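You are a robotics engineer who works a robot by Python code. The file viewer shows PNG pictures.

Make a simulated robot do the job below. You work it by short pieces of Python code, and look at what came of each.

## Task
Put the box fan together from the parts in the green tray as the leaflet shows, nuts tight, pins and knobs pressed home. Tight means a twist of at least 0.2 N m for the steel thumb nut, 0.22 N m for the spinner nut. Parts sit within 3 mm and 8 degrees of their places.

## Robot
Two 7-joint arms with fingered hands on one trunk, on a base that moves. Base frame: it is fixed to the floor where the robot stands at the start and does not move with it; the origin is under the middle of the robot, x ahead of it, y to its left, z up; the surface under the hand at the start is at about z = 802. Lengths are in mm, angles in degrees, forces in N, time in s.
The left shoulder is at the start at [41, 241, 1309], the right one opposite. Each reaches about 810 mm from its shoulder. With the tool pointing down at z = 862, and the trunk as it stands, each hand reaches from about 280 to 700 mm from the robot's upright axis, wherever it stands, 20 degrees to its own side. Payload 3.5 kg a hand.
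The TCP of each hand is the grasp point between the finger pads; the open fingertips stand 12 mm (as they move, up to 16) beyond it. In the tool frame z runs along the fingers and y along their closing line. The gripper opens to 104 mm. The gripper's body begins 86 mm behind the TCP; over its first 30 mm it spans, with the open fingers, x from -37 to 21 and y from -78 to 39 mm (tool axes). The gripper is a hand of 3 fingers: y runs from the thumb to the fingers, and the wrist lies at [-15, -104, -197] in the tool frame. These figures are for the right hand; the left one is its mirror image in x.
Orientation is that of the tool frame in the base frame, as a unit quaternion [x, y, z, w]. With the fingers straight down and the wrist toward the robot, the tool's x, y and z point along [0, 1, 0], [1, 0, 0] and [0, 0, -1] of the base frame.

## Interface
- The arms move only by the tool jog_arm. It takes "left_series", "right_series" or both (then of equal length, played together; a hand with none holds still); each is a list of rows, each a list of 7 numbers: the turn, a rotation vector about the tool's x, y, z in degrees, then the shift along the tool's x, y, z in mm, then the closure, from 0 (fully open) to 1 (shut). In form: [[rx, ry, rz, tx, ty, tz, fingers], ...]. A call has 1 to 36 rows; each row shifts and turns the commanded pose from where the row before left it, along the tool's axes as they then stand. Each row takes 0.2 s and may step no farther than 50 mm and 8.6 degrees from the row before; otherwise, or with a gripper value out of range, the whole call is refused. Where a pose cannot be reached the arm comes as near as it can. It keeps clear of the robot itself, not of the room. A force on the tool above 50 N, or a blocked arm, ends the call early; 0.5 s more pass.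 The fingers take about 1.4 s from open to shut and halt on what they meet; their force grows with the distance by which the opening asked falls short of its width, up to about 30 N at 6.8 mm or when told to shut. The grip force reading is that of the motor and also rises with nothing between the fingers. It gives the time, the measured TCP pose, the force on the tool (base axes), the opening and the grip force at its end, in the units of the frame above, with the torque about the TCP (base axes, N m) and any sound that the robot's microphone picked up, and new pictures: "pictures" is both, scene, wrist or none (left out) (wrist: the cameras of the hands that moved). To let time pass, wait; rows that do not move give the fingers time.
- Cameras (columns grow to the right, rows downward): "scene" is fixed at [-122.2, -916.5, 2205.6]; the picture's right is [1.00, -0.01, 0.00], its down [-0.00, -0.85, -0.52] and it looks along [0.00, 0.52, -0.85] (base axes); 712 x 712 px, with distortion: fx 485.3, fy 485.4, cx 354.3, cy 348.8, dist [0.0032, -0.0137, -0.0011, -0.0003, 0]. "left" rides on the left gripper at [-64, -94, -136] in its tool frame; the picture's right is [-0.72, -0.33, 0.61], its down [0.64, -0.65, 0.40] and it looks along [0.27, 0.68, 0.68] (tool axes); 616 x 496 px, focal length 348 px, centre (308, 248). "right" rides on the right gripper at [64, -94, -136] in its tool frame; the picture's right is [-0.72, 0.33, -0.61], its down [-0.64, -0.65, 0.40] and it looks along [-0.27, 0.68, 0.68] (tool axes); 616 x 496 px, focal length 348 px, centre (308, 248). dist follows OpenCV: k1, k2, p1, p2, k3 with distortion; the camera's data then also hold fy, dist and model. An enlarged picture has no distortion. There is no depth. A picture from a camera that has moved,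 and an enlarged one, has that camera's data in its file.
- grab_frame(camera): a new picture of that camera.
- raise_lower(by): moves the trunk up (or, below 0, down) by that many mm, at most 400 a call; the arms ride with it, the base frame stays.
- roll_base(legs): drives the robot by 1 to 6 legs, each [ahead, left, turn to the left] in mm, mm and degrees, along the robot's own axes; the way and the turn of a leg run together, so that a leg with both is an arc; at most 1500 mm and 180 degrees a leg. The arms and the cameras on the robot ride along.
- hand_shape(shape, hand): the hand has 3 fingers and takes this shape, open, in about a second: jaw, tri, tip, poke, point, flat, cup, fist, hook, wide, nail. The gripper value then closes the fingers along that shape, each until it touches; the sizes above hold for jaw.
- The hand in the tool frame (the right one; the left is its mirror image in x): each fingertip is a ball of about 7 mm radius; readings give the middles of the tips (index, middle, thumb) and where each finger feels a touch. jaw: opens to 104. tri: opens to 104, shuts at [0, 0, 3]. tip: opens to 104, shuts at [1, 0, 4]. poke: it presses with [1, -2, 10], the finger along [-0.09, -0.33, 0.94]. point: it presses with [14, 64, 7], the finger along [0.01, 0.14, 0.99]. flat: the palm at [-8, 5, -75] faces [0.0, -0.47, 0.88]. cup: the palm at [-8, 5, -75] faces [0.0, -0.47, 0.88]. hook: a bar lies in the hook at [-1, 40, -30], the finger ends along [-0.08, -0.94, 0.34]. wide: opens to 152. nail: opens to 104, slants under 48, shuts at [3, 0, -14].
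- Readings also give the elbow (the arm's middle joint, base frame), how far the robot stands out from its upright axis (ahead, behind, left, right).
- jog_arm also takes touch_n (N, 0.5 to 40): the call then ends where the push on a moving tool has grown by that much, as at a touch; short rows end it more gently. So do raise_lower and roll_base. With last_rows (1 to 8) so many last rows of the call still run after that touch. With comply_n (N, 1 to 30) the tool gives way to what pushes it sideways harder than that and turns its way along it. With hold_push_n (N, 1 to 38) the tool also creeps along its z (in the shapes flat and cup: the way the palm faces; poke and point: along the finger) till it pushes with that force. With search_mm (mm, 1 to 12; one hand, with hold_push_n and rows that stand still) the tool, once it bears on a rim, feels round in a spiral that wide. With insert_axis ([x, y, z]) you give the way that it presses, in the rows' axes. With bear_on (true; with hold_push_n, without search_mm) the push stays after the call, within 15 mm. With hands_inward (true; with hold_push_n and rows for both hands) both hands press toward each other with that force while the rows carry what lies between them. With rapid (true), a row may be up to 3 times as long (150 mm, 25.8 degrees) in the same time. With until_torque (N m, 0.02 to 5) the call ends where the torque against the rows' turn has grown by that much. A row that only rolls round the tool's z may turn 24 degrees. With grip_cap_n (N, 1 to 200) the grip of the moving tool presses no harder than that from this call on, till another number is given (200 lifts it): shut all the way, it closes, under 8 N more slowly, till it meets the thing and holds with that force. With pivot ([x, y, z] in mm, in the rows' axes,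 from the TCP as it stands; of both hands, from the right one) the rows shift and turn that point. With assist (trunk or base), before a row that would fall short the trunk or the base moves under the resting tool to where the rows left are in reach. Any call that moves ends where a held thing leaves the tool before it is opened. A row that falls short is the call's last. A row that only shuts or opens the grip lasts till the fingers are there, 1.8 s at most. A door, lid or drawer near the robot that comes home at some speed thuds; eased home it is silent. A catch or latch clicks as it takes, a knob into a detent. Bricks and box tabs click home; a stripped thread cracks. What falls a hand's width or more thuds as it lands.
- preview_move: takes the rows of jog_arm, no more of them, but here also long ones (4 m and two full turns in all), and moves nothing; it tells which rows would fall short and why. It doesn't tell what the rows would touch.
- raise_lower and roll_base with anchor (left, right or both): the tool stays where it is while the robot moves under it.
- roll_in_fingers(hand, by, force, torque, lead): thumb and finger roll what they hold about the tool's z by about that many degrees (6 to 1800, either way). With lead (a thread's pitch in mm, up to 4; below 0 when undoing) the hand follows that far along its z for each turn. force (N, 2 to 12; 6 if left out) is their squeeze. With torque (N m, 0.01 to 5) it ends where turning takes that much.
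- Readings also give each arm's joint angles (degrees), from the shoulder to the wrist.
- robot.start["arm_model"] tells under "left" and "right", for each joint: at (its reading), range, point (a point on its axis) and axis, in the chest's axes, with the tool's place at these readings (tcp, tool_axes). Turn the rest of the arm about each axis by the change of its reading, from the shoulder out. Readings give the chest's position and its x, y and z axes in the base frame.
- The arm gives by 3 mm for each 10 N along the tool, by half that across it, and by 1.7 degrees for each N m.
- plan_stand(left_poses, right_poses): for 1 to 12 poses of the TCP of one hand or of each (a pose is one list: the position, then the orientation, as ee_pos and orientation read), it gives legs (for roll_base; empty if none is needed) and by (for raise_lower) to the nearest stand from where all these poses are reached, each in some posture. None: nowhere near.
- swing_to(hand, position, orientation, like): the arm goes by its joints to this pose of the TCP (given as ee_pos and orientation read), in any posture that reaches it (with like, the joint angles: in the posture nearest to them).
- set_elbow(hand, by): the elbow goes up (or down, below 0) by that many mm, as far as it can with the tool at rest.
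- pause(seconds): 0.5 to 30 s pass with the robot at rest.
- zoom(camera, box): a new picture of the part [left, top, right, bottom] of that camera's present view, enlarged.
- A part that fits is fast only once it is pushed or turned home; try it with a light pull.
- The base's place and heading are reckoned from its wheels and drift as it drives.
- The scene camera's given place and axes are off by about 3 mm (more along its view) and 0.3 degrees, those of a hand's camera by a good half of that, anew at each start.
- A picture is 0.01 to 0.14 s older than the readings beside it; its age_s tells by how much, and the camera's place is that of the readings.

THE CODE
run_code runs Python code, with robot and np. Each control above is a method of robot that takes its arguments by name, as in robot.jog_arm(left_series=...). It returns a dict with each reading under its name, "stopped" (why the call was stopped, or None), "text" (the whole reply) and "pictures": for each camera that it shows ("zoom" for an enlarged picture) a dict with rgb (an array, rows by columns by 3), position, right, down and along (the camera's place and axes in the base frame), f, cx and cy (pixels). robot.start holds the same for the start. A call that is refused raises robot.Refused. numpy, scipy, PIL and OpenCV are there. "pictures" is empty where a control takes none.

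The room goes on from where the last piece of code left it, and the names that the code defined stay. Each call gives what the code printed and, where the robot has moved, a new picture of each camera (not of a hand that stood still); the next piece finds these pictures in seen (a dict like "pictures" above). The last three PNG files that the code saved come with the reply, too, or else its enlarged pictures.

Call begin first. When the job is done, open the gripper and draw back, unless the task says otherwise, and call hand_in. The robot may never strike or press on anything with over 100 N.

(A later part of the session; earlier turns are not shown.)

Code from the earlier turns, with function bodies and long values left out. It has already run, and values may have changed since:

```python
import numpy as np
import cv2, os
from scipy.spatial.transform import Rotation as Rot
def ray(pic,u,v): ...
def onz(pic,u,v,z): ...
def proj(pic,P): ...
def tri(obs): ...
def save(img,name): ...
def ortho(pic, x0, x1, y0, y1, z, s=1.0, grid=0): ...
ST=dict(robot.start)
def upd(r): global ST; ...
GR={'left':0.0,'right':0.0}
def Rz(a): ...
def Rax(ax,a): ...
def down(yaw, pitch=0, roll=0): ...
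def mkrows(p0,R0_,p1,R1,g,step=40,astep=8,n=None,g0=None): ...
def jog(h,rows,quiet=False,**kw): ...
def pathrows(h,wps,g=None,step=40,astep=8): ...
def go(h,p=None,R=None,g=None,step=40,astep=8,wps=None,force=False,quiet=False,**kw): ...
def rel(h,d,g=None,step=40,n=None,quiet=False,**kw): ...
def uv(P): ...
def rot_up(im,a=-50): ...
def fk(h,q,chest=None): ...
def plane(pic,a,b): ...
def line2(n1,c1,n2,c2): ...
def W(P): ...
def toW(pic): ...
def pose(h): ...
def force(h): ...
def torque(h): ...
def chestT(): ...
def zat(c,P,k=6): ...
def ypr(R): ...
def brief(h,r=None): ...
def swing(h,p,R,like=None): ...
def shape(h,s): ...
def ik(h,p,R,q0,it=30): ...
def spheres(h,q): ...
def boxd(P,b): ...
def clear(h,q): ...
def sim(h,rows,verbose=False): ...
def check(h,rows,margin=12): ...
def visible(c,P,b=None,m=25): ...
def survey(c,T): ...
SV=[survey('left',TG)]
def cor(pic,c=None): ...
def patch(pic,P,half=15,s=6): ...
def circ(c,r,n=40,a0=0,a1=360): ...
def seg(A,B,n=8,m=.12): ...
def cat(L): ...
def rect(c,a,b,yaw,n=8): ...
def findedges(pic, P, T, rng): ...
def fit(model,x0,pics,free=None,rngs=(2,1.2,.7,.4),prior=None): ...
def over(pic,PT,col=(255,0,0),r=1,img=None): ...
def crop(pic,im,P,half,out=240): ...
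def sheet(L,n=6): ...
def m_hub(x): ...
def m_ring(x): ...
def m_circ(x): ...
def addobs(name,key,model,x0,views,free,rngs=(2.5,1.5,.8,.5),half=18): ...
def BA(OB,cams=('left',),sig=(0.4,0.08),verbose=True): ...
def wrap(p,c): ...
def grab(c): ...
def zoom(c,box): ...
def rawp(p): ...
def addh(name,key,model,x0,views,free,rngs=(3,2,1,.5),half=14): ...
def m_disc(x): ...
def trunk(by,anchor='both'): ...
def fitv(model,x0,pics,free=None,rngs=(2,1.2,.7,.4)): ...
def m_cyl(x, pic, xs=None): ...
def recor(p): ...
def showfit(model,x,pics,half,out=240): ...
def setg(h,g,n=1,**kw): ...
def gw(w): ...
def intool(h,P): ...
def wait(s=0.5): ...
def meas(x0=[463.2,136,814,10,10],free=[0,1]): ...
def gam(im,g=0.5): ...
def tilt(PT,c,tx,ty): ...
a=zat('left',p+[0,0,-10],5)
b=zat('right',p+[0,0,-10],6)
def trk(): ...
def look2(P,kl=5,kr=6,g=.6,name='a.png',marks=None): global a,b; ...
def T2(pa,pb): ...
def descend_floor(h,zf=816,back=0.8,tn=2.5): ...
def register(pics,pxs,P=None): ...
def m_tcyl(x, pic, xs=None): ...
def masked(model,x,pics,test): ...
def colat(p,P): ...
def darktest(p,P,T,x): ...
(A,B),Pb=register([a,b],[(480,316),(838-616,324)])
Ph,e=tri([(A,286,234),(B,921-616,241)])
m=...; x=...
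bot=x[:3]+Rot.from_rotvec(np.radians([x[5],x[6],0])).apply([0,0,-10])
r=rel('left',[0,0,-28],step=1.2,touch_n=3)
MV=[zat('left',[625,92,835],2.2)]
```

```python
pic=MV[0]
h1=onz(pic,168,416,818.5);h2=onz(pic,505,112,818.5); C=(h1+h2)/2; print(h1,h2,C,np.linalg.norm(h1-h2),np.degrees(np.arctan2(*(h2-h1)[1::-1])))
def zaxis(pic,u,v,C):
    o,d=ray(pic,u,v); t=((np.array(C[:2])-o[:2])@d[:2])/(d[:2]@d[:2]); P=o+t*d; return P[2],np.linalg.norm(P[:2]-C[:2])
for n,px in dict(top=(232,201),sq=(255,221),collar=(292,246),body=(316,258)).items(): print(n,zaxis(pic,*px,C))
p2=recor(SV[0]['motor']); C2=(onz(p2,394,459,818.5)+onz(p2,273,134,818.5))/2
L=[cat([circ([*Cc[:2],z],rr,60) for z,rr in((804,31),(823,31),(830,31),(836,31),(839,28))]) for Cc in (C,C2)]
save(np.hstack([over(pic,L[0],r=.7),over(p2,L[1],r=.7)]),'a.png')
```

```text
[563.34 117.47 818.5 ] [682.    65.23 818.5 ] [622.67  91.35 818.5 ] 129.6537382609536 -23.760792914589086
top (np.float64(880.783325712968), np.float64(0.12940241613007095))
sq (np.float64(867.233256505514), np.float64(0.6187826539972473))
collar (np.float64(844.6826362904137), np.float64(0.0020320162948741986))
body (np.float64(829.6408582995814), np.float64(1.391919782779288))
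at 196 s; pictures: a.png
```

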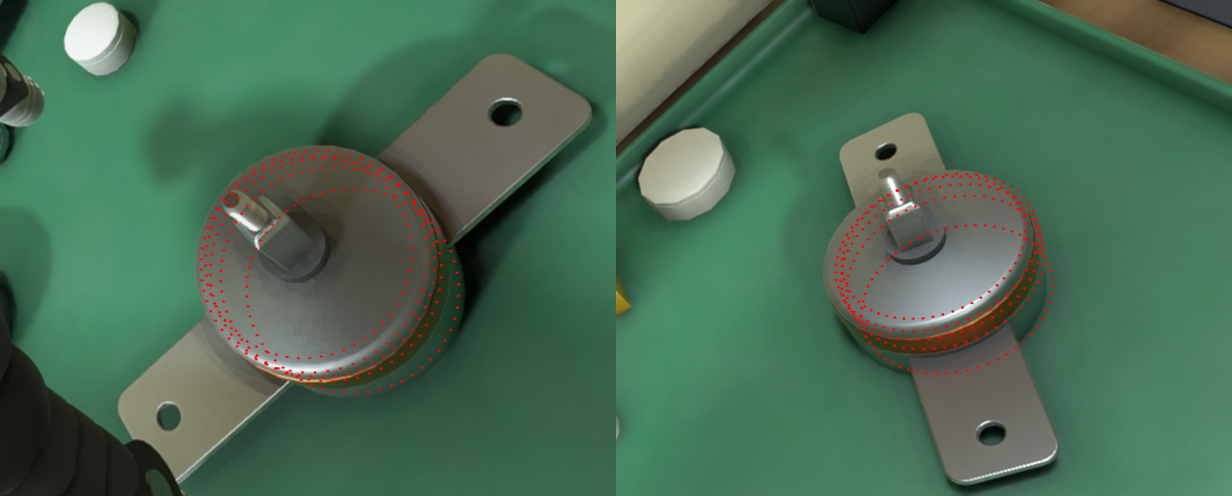

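```python
h1=onz(pic,168,416,821.3);h2=onz(pic,505,112,821.3); C=(h1+h2)/2; print(C,np.linalg.norm(h1-h2))
go('left',wps=[([595,105,868],down(66.2)),([C[0],C[1],860],down(66.2))],step=15); wait(.5)
pic=zat('left',[C[0],C[1],830],1.6); MV.append(pic)
save(over(pic,cat([circ([*h[:2],821.3],4.2,16) for h in (h1,h2)]+[circ([*C[:2],845],10,20)])),'a.png')
```

```text
[622.34  90.12 821.3 ] 127.99248463600841
near (28, 'wrist', 'shelf', 5)
left t=200.1 p=[622.01  90.77 861.  ] ypr=[66.32  0.35 -0.09] F=[ 0.2 -0.2  0.1] T=[0. 0. 0.] w=96.8 gf=0.0 elb=[ 381.  195. 1137.]
at 201 s; pictures: scene, left, a.png
```

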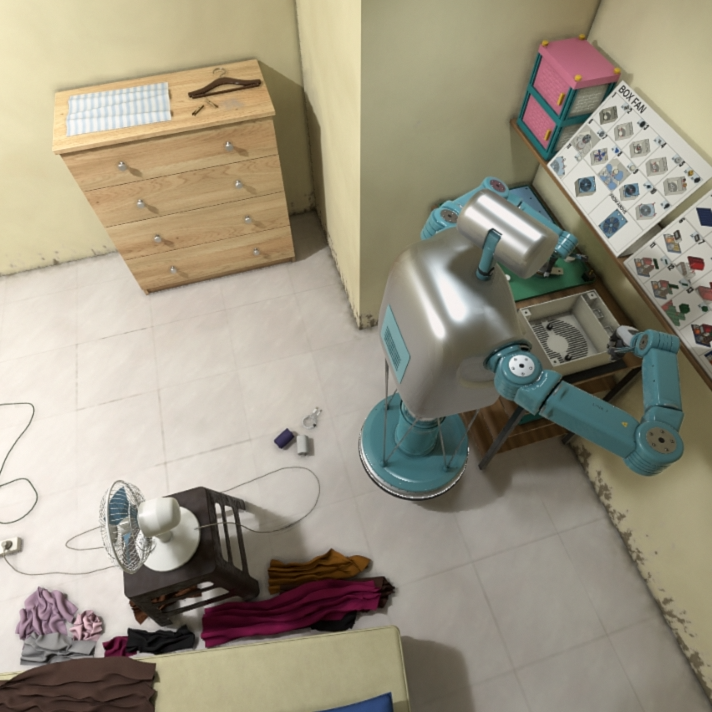

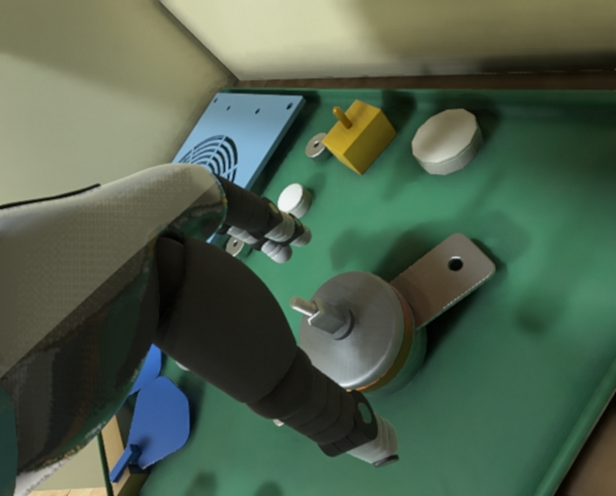

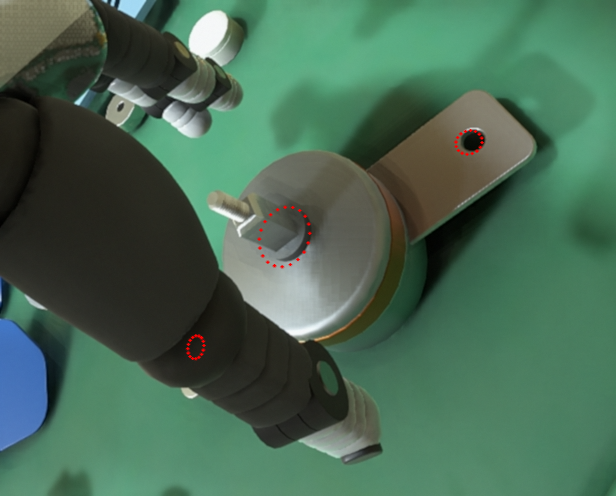

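```python
d=onz(pic,472,141,821.3)-h2; print(d)
p=pose('left')[0]; tgt=C+d
rel('left',[tgt[0]-p[0],tgt[1]-p[1],831-p[2]],step=8,touch_n=4)
setg('left',0.28,1,grip_cap_n=200); setg('left',0.6,2); brief('left')
rel('left',[0,0,20],step=5); wait(.7); brief('left'); print(ST['left_fingertips'])
pic=zat('left',pose('left')[0],1.6); MV.append(pic); save(pic['rgb'],'a.png')
```

```text
[ 0.82 -0.68  0.  ]
left t=204.6 p=[626.35  89.94 830.8 ] ypr=[66.32  0.35 -0.09] F=[-0.3  0.5 -0.4] T=[-0.01  0.02  0.03] w=96.8 gf=0.2 elb=[ 385.  184. 1125.]
w 74.5 gf 0.0 tips [[-8.6, 44.1, 4.2], [9.6, 42.8, 3.5], [-0.5, -45.1, 2.6]] {'left_mean force': [-0.15, -0.3, -0.04], 'right_mean force': [0.1, -0.07, -0.11]}
w 49.7 gf 30.3 tips [[-9.0, 34.6, 3.8], [9.6, 36.1, 4.1], [-1.0, -34.5, 3.3]] {'left_mean force': [0.17, -0.15, -0.03], 'left_touch': [[-6.5, 30.7, 4.3], [8.7, 32.5, 3.8], [0.5, -30.9, 2.9]], 'right_mean force': [0.04, -0.13, 0.05]}
left t=207.7 p=[626.71  87.55 830.9 ] ypr=[66.32  0.24 -0.1 ] F=[ 0.5 -1.   0.1] T=[0.01 0.02 0.  ] w=49.7 gf=30.3 elb=[ 385.  185. 1126.]
left t=209.0 p=[625.1  90.3 850.5] ypr=[66.43  0.36 -0.21] F=[ 1.2  0.1 -5.3] T=[-0.03 -0.01 -0.01] w=49.5 gf=30.1 elb=[ 384.  190. 1131.]
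  left_touch: [[-7.2, 30.6, 3.9], [8.2, 31.9, 4.5], [0.0, -31.0, 3.0]]
left t=209.7 p=[625.17  90.17 850.4 ] ypr=[66.43  0.36 -0.21] F=[-0.1  0.4 -5.1] T=[0.03 0.   0.04] w=49.2 gf=30.1 elb=[ 384.  190. 1131.]
[[-9.0, 34.6, 3.8], [7.9, 36.8, 4.3], [-0.3, -34.9, 3.1]]
at 210 s; pictures: scene, left, a.png
```

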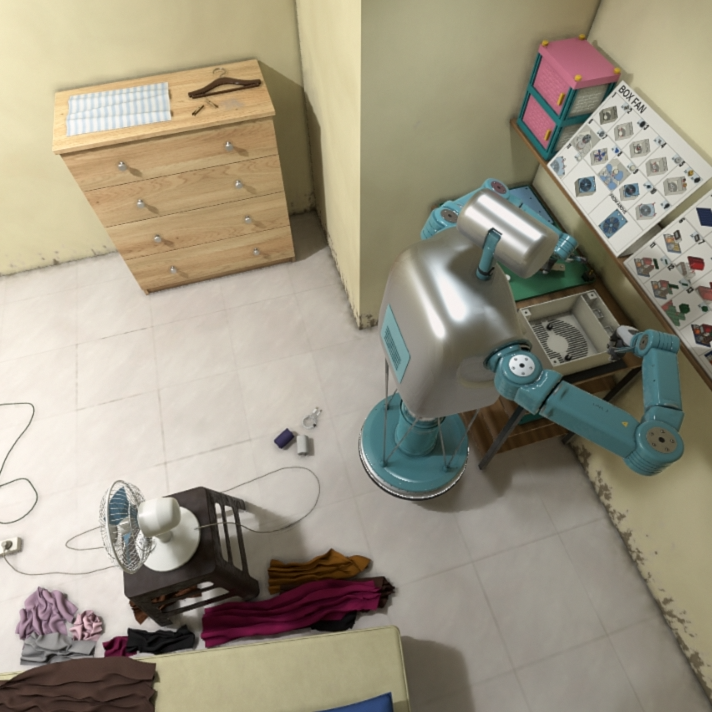

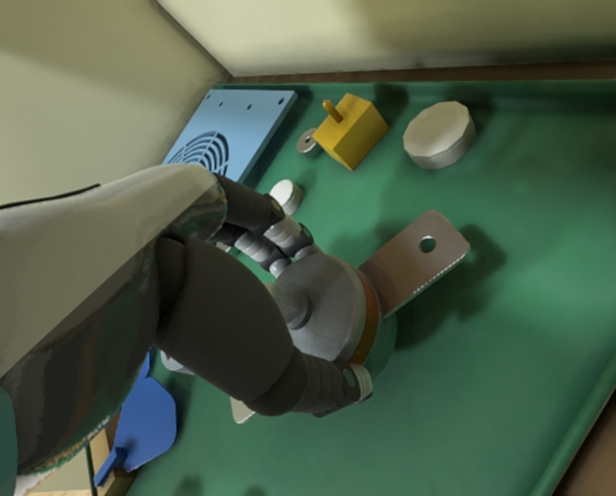

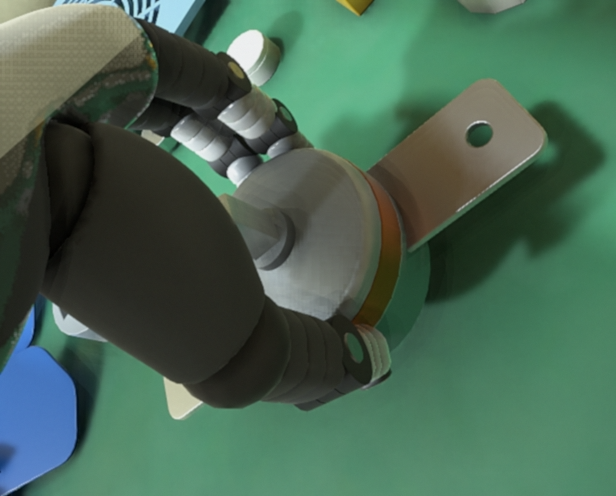

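```python
go('left',wps=[([590,90,868],down(66)),([535,80,895],down(50)),([530,40,948],down(10)),([529,-100,948],down(0)),([528.6,-208.8,945],down(0))],step=25,astep=6)
go('left',[528.6,-208.8,864],down(0),step=15,touch_n=5); wait(.6); brief('left')
a1=zat('left',[528.5,-273,845],4); b1=zat('right',[528.5,-273,845],5); b2=zat('right',[529,-145,845],6); 
save(np.hstack([gam(p['rgb'],.7) for p in (a1,b1,b2)]),'a.png'); save(grab('right')['rgb'],'b.png')
```

```text
left t=214.8 p=[ 529.72 -208.59  945.3 ] ypr=[ 0.01 -0.53 -0.25] F=[ 0.4 -0.2 -6. ] T=[-0.05  0.    0.03] w=49.2 gf=30.0 elb=[ 435.   88. 1168.]
  left_touch: [[-7.4, 30.9, 4.3], [7.8, 32.0, 4.2], [0.5, -31.3, 3.0]]
left t=218.5 p=[ 529.37 -208.39  863.1 ] ypr=[-0.15  0.09  0.07] F=[-0.8  0.3 -5.2] T=[-0.05 -0.01 -0.02] w=48.7 gf=30.1 elb=[ 422.   80. 1124.]
  left_touch: [[-6.8, 31.8, 4.1], [8.4, 32.3, 4.2], [1.3, -31.9, 3.3]]
left t=219.1 p=[ 529.4  -208.29  863.2 ] ypr=[-0.15  0.09  0.07] F=[-0.2 -0.1 -5.5] T=[-0.02  0.02  0.01] w=48.3 gf=30.2 elb=[ 422.   80. 1124.]
at 219 s; pictures: scene, left, a.png, b.png
```

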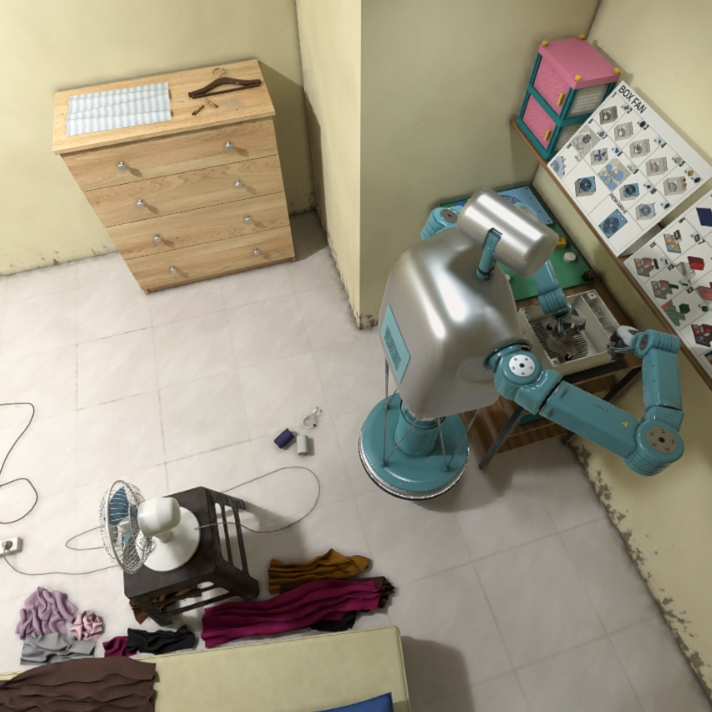

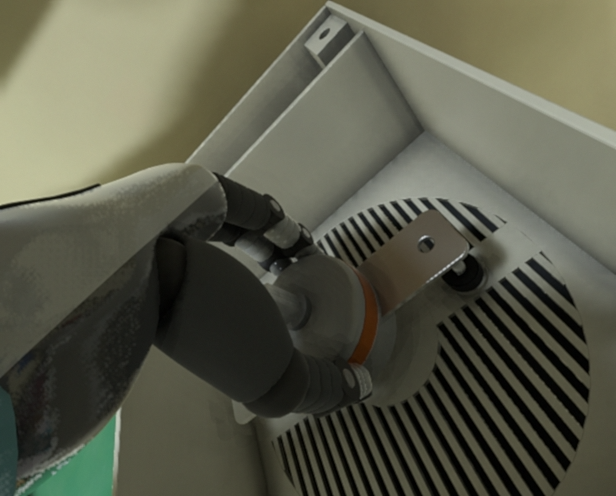

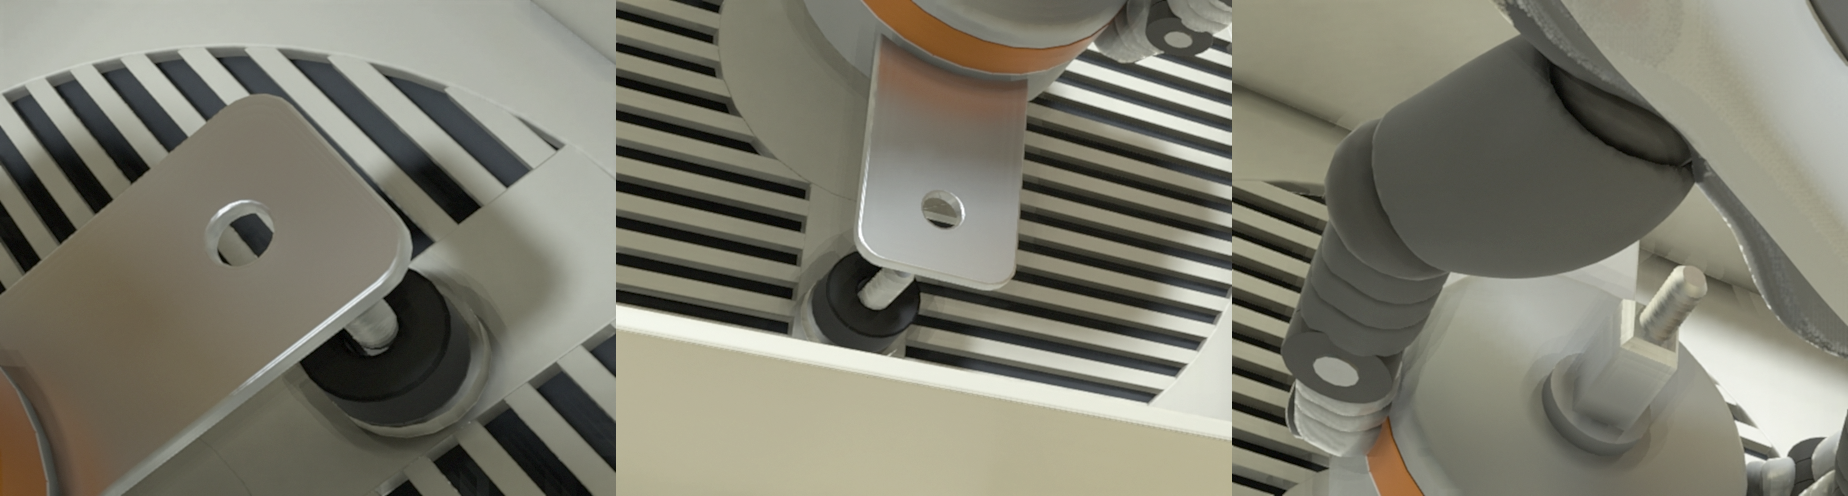

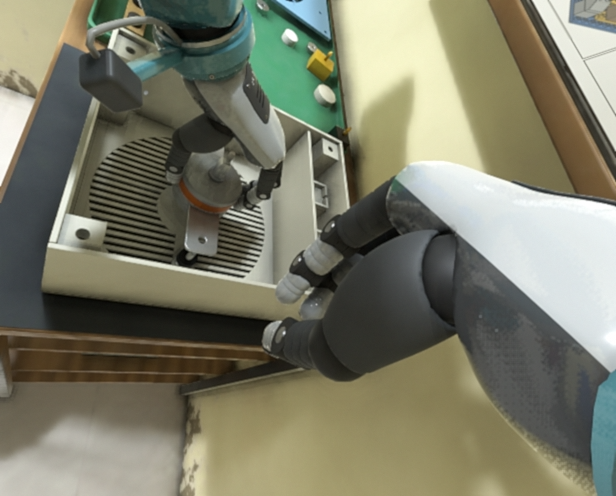

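```python
(A,B),Ps=register([a1,b1],[(379,333),(255,298)])
Ph,e=tri([(A,240,233),(B,327,209)]); print(Ps,Ph,e,Ph-Ps)
def m_tab(x): # hole centre xyz, yaw, halfwidth, end, tx, ty
    R=Rz(x[3]); c=x[:3]; f=lambda a_,b_: c+R.apply([a_,b_,0])
    return tilt(cat([circ(c,4.3,20),seg(f(x[4],-8),f(x[4],28),14,0),seg(f(-x[4],-8),f(-x[4],28),14,0),seg(f(-9,-x[5]),f(9,-x[5]),8,0)]),c,x[6],x[7])
x,r=fit(m_tab,[*Ph,0,15,14,0,0],[A,B],[0,1,2,3,4,5,6,7],rngs=(1.5,1,.6,.4)); print(x,r)
save(np.hstack([over(p,m_tab(x),img=gam(p['rgb'],.7)) for p in (A,B)]),'a.png')
save(np.hstack([ortho(p,500,560,-300,-235,x[2],8,10) for p in (A,B)]),'b.png')
```

```text
[ 528.15 -272.81  817.13] [ 528.35 -268.59  855.99] [0.05, 0.05] [ 0.2   4.21 38.87]
[ 528.18 -268.65  856.6     1.91   16.69   15.22    2.3     6.56] 0.06859316287600069
at 219 s; pictures: a.png, b.png
```

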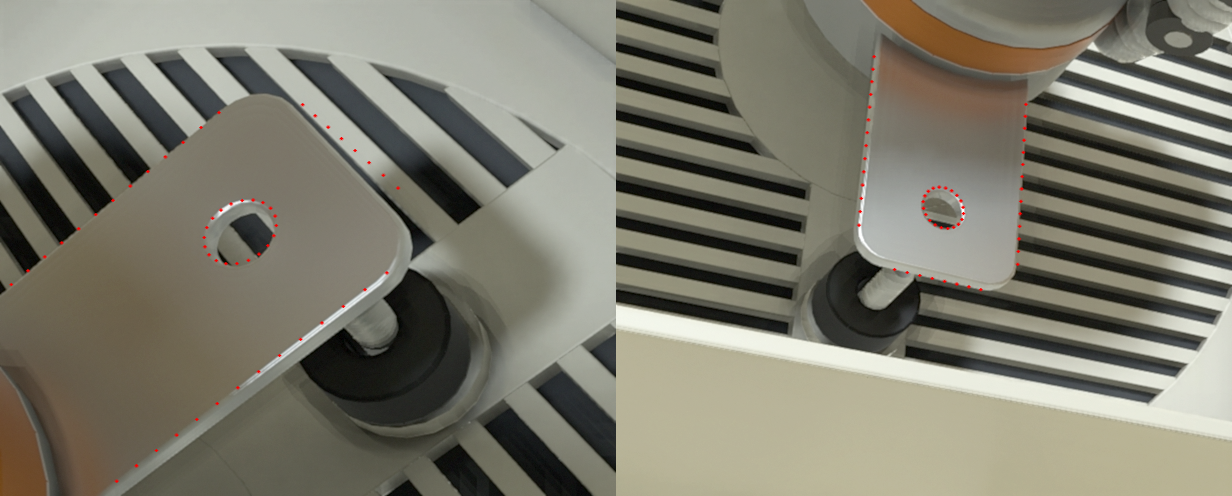

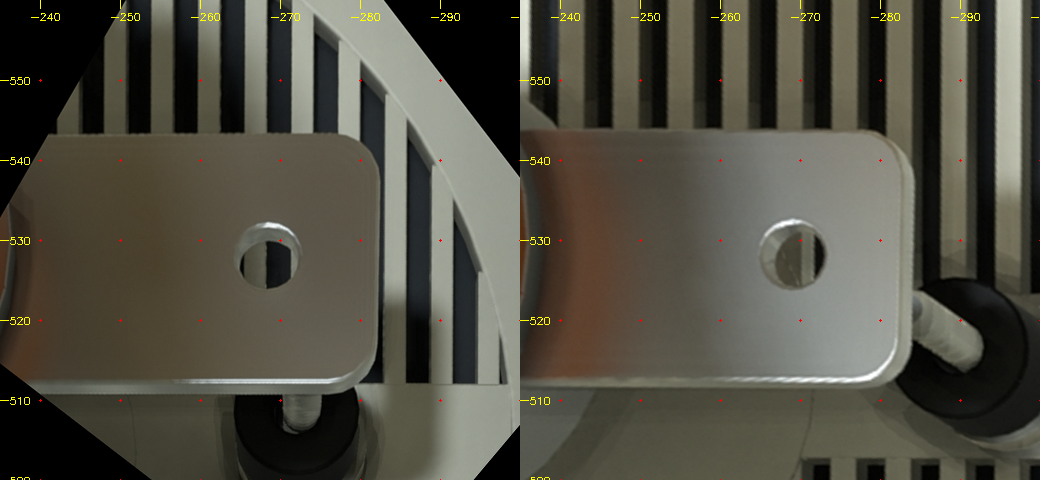

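```python
rel('left',[0,-3.5,-4],quiet=True); wait(.6); brief('left')
a=zat('left',[528.5,-240,850],2.4); b=zat('right',[528.5,-240,850],3.2)
save(np.hstack([gam(p['rgb'],.7) for p in (a,b)]),'a.png')
```

```text
left t=220.4 p=[ 529.49 -211.96  858.3 ] ypr=[-0.15  0.16 -0.02] F=[-0.1  0.5 -5.5] T=[-0.    0.02 -0.01] w=48.3 gf=30.4 elb=[ 425.   73. 1119.]
at 220 s; pictures: scene, left, a.png
```

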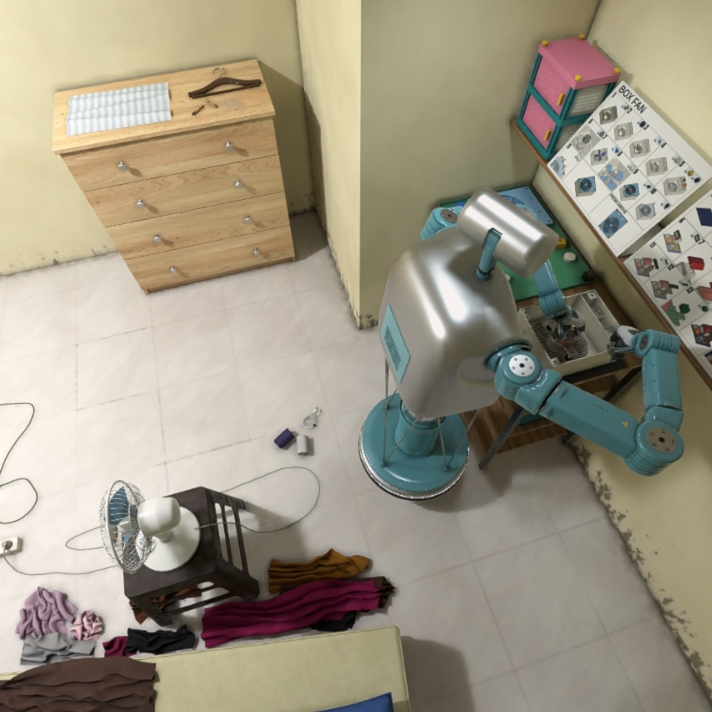

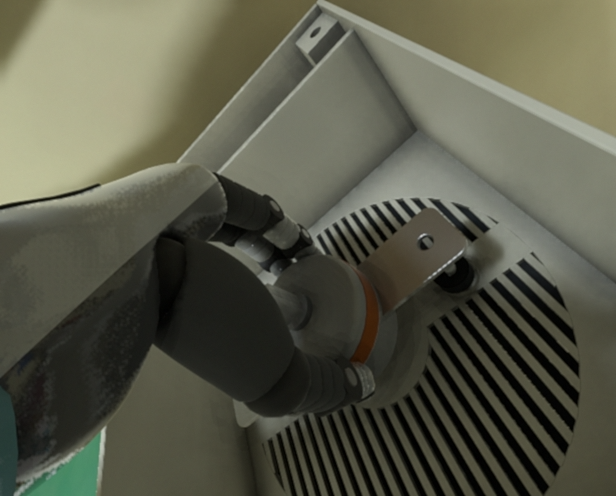

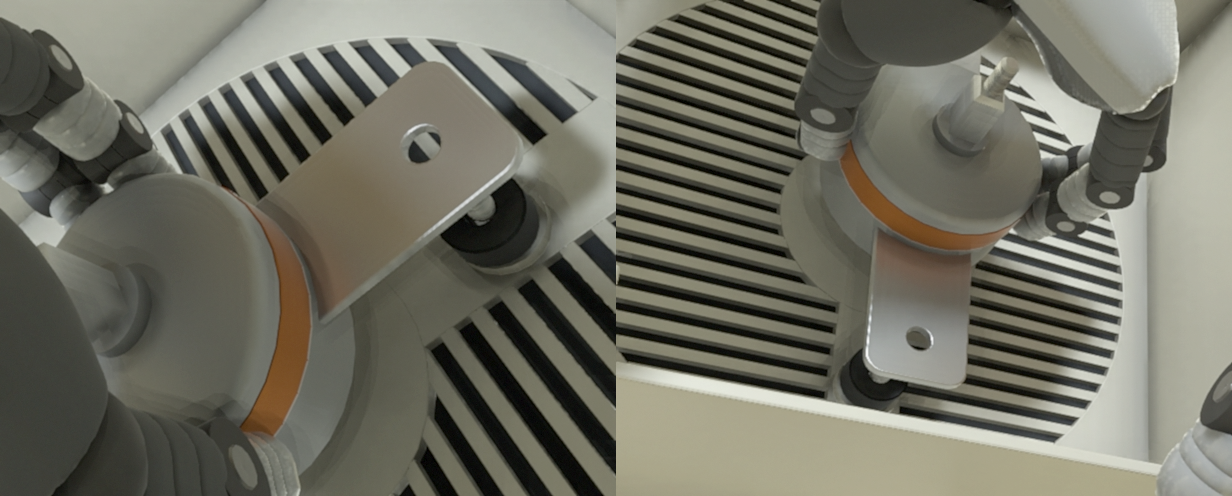

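```python
(A,B),Ps=register([a,b],[(485,212),(878-616,378)])
Ph,e=tri([(A,421,143),(B,920-616,338)]); print(Ps,Ph,e,Ph-Ps)
def Tm(x): return Rot.from_euler('ZYX',[x[3],x[5],x[4]],degrees=True)
def m_mot(x,pic,xs=None): # centre xyz, yaw, tx, ty, rband, z1, z2, hw, zc, rc
    o=np.zeros(3); L=[circ([0,-64,0],4.1,24),seg([x[9],-38,0],[x[9],-70,0],16,0)]
    if pic['cam']=='left':
        L+=[seg([-x[9],-38,-3],[-x[9],-70,-3],16,0),circ([0,0,x[7]],x[6],30,-150,-75),circ([0,0,x[8]],x[6],20,-150,-115),circ([0,0,x[10]],x[11],14,-170,-60)]
    else:
        L+=[seg([-x[9],-38,-3],[-x[9],-70,-3],16,0),circ([0,0,x[7]],x[6],40,-175,-50),circ([0,0,x[8]],x[6],20,-175,-120),circ([0,0,x[10]],x[11],14,-190,-60)]
    P,T=cat(L); R=Tm(x); return R.apply(P)+x[:3],R.apply(T)
x0=[Ph[0],Ph[1]+64,Ph[2]-2,0,-2,0,31.5,11,2,15,24,8]
save(np.hstack([over(p,m_mot(np.array(x0),p),img=gam(p['rgb'],.7),r=.7) for p in (A,B)]),'b.png')
x,r=fitv(m_mot,x0,[A,B],rngs=(3,2,1.2,.6,.4)); print(x,r)
save(np.hstack([over(p,m_mot(x,p),img=gam(p['rgb'],.7),r=.7) for p in (A,B)]),'a.png')
print('holes',Tm(x).apply([[0,-64,0],[0,64,0]])+x[:3], 'shaft top px',proj(B,Tm(x).apply([0,0,62])+x[:3]))
```

```text
[ 530.56 -270.91  812.  ] [ 531.15 -270.96  848.41] [0.17, 0.17] [ 0.59 -0.05 36.41]
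[ 533.53 -207.79  840.55   -1.96   -6.89   -3.39   31.09   15.01    5.17   15.5    29.86    8.97] 0.12176952026788233
holes [[ 530.91 -271.27  848.21]
 [ 536.15 -144.3   832.89]] shaft top px [[385.61  63.43]]
at 220 s; pictures: b.png, a.png
```

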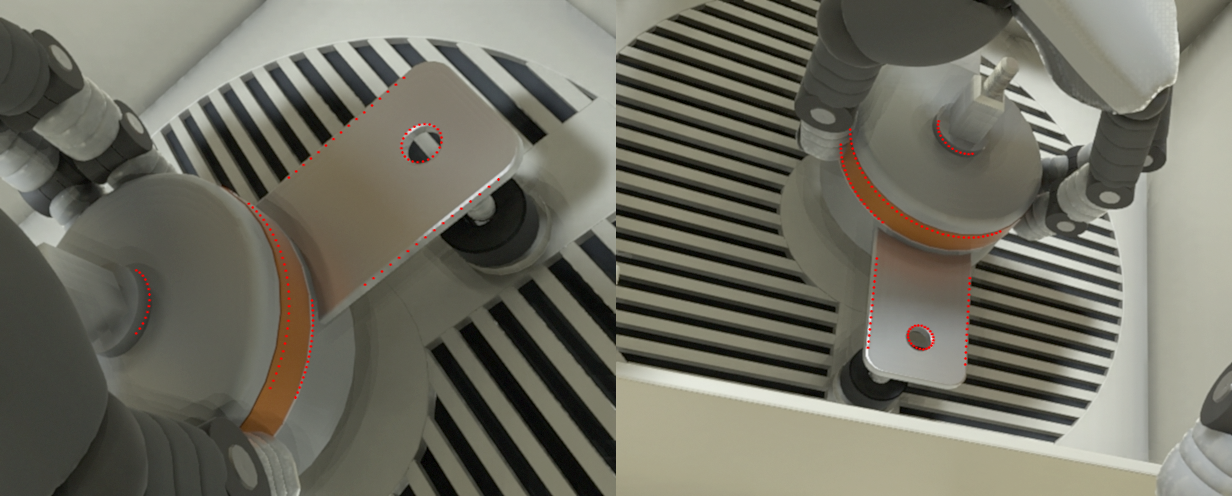

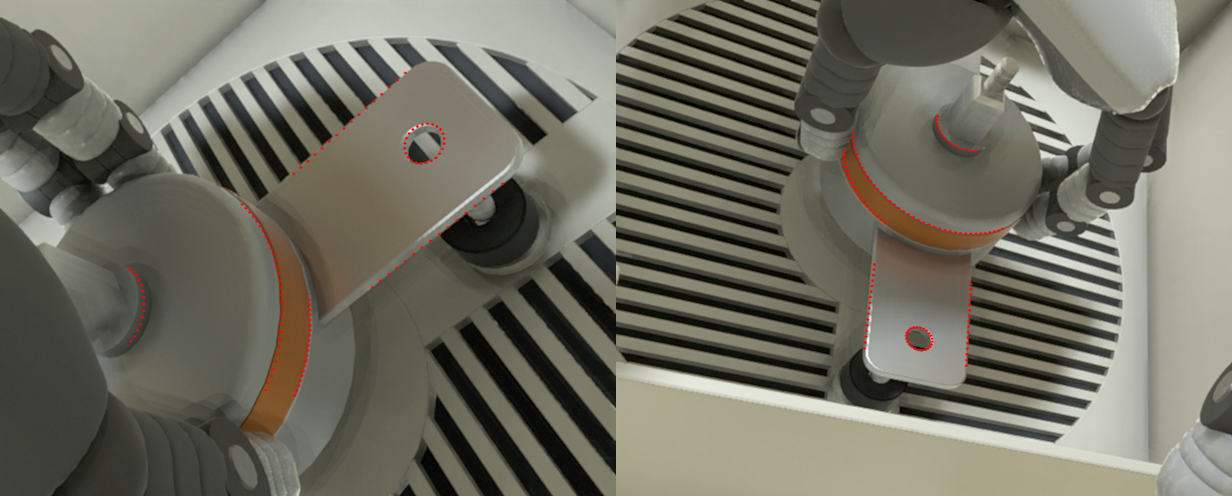

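```python
c1=zat('left',[515,-135,848],6); c2=zat('right',[529,-208,895],6); c3=zat('left',[528.5,-273,845],5); c4=zat('right',[528.5,-273,840],6)
save(np.vstack([np.hstack([gam(p['rgb'],.7) for p in (c1,c2)]),np.hstack([gam(p['rgb'],.7) for p in (c3,c4)])]),'a.png')
save(np.hstack([ortho(c1,495,545,-165,-115,848.5,10,10),ortho(c3,500,550,-295,-245,848.5,10,10)]),'b.png')
```

```text
at 220 s; pictures: a.png, b.png
```

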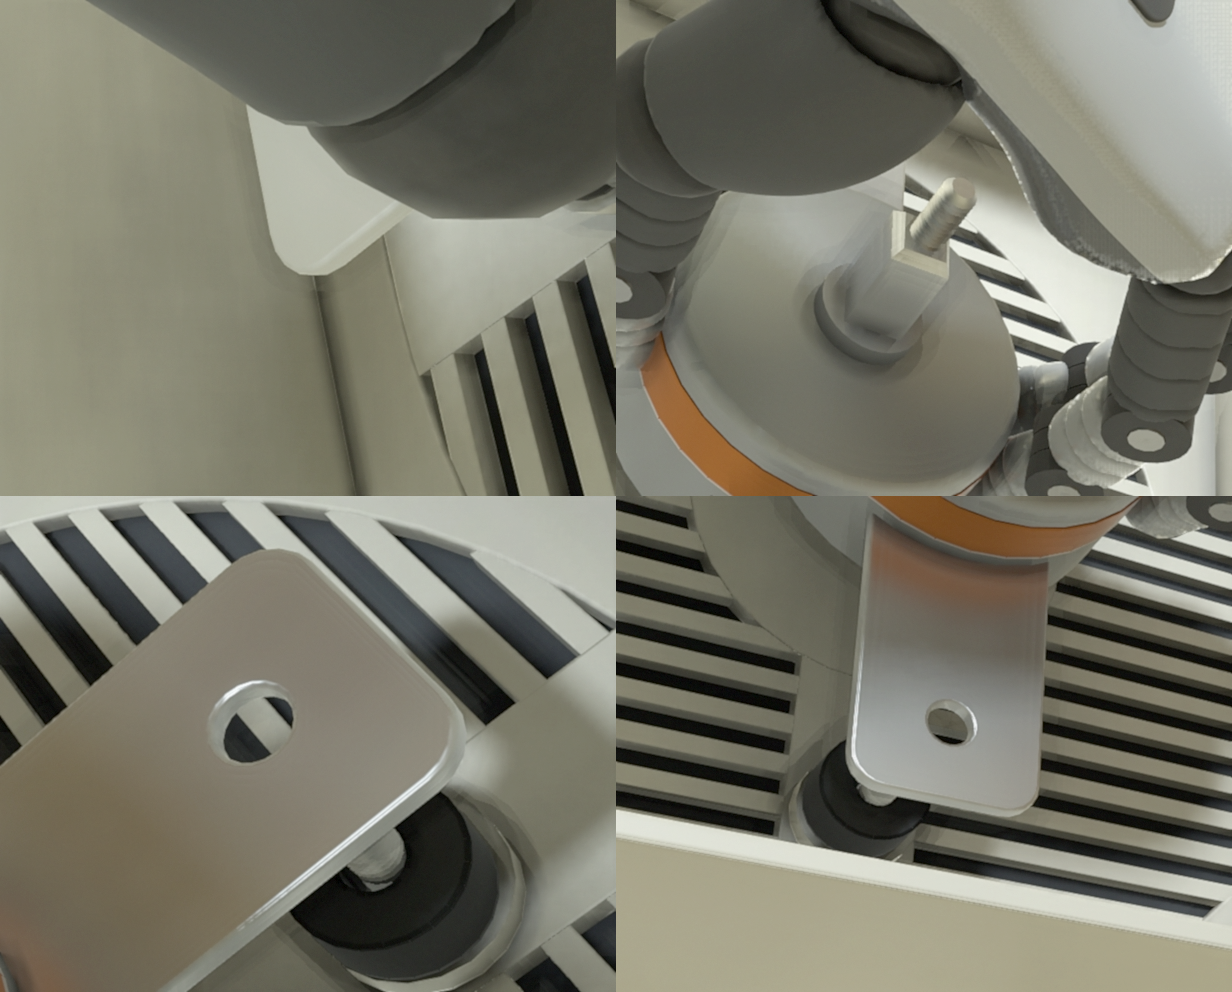

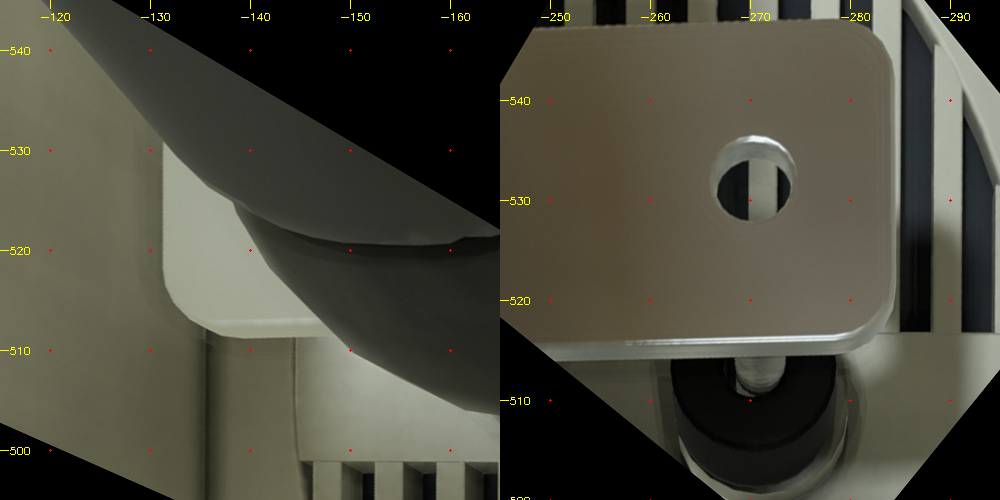

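```python
def turn_about(h,Rw,piv,d=(0,0,0),step=5,astep=3,**kw):
    p,R=pose(h); piv=np.array(piv,float)
    return jog(h,mkrows(p,R,piv+Rw.apply(p-piv)+np.array(d),Rw*R,GR[h],step,astep),**kw)
turn_about('left',Rz(-0.4)*Rax([1,0,0],2.2),[531,-271,849],d=[-0.6,0,-6]); wait(.6)
look2([528.5,-273,835],5,6,.7)
```

```text
left t=221.0 p=[ 530.53 -212.67  857.3 ] ypr=[-0.64  0.23  2.34] F=[-0.6  0.7 -5.7] T=[ 0.03 -0.01  0.02] w=48.3 gf=30.1 elb=[ 425.   68. 1123.]
  left_touch: [[-7.2, 31.9, 4.1], [8.1, 32.5, 4.3], [-1.4, -30.6, 2.8]]
at 222 s; pictures: scene, a.png
```

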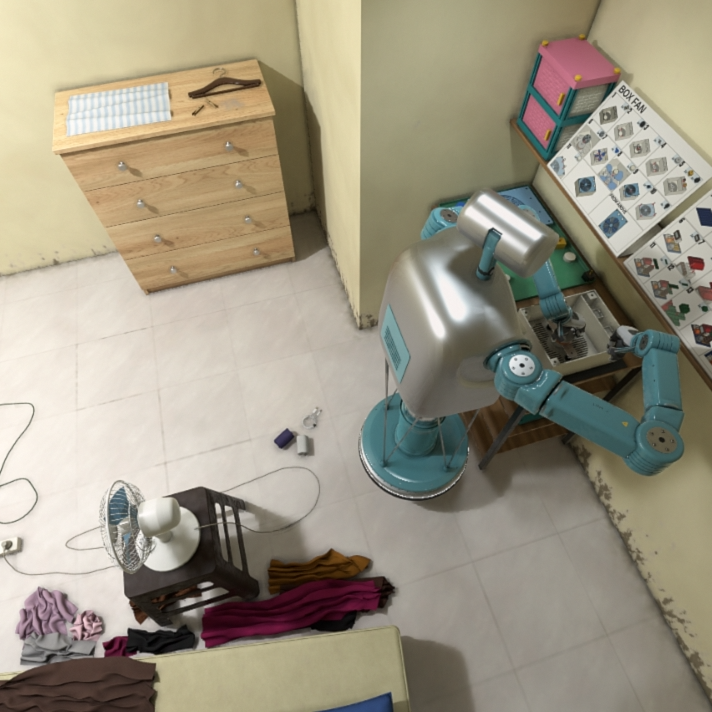

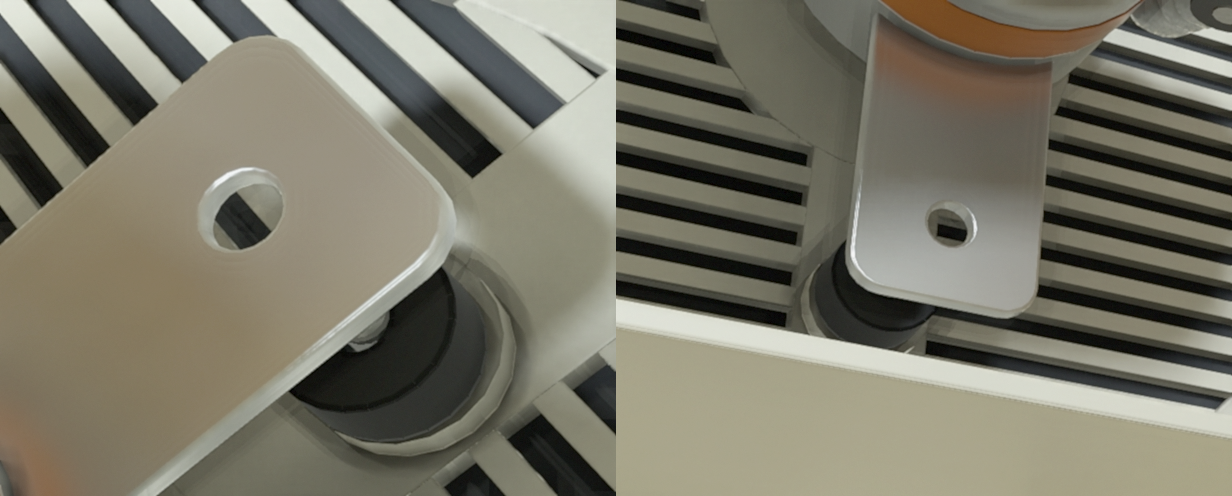

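```python
r=rel('left',[0,0,-24],step=1.0,touch_n=3.5); wait(.6); brief('left')
look2([528.5,-273,835],5,6,.7)
```

```text
left t=226.6 p=[ 528.21 -211.7   833.7 ] ypr=[-0.64  0.23  2.34] F=[-0.6 -1.9 -5.3] T=[-0.01  0.02  0.05] w=48.3 gf=30.3 elb=[ 418.   66. 1108.]
  left_touch: [[-7.7, 31.0, 3.5], [8.6, 31.4, 3.7], [0.0, -31.7, 2.8]]
left t=227.2 p=[ 528.24 -211.6   833.7 ] ypr=[-0.64  0.23  2.34] F=[-0.7 -2.4 -5. ] T=[-0.05  0.    0.02] w=48.3 gf=29.7 elb=[ 418.   66. 1108.]
at 227 s; pictures: scene, left, a.png
```

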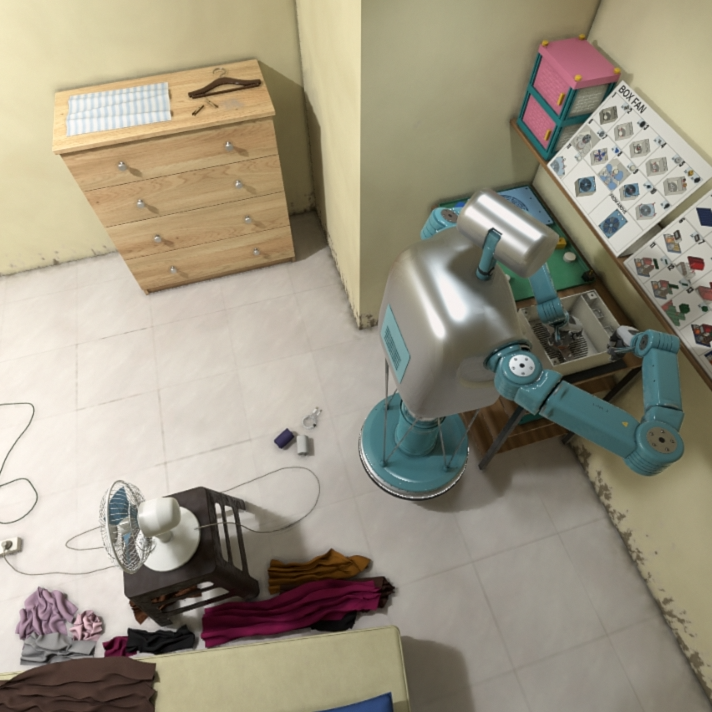

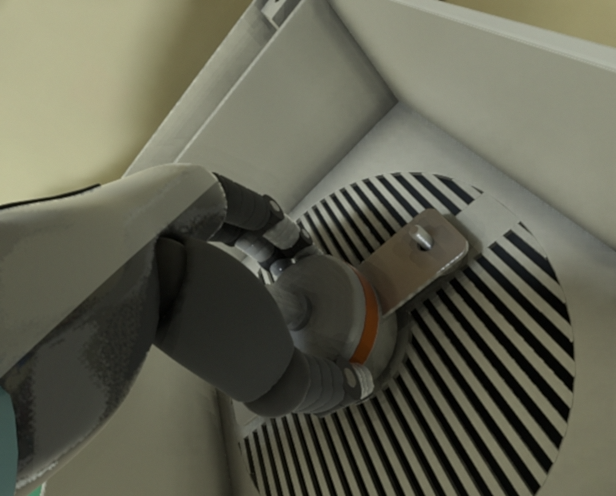

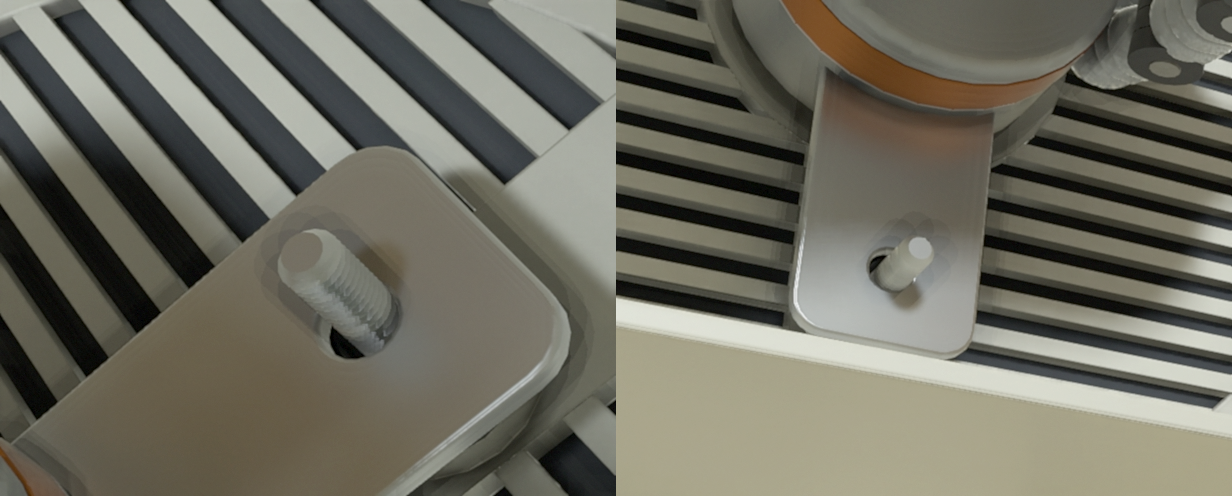

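```python
rel('left',[0,-0.6,0],quiet=True)
r=rel('left',[0,0,-6],step=0.7,touch_n=5); wait(.6); brief('left')
setg('left',0.15,2)
rel('left',[0,0,65],step=10); go('left',[535,-150,930],down(-25,-8)); wait(.6)
a1=zat('left',[528.5,-273,828],5);a2=zat('left',[529,-145,828],5);a3=zat('left',[529,-209,860],4)
save(np.hstack([gam(p['rgb'],.7) for p in (a1,a2,a3)]),'a.png')
```

```text
left t=228.9 p=[ 528.35 -211.94  833.5 ] ypr=[-0.64  0.23  2.34] F=[-0.3 -0.4 -3.8] T=[-0.04  0.02  0.01] w=48.3 gf=30.2 elb=[ 417.   65. 1109.]
  STOPPED: stopped in row 5 (left hand): the force on the tool changed by as much as was asked; the commanded pose now lies on the row's line, as far along as the tool got
  left_touch: [[-6.5, 31.9, 4.6], [7.9, 32.2, 3.8], [0.2, -31.0, 2.9]]
  stopped in row 5 (left hand): the force on the tool changed by as much as was asked; the commanded pose now lies on the row's line, as far along as the tool got
left t=229.5 p=[ 528.47 -211.87  833.5 ] ypr=[-0.64  0.23  2.34] F=[-0.6 -0.2 -4.5] T=[-0.    0.02  0.01] w=48.3 gf=30.1 elb=[ 417.   65. 1109.]
w 89.2 gf 0.0 tips [[-8.5, 51.2, 3.6], [9.6, 51.8, 4.2], [0.4, -53.8, 2.7]] {'left_mean force': [-0.11, -0.04, -0.59], 'right_mean force': [0.1, -0.22, -0.04]}
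left t=232.9 p=[ 528.36 -212.99  898.4 ] ypr=[-0.64  0.23  2.34] F=[ 0.2 -0.8 -0.1] T=[-0.   -0.04 -0.03] w=89.2 gf=0.0 elb=[ 428.   72. 1141.]
left t=234.1 p=[ 533.16 -150.18  930.4 ] ypr=[-24.85  -7.9    0.12] F=[ 0.1 -0.4  0.3] T=[-0.03  0.03 -0.03] w=89.2 gf=0.0 elb=[ 410.  164. 1183.]
at 235 s; pictures: scene, left, a.png
```

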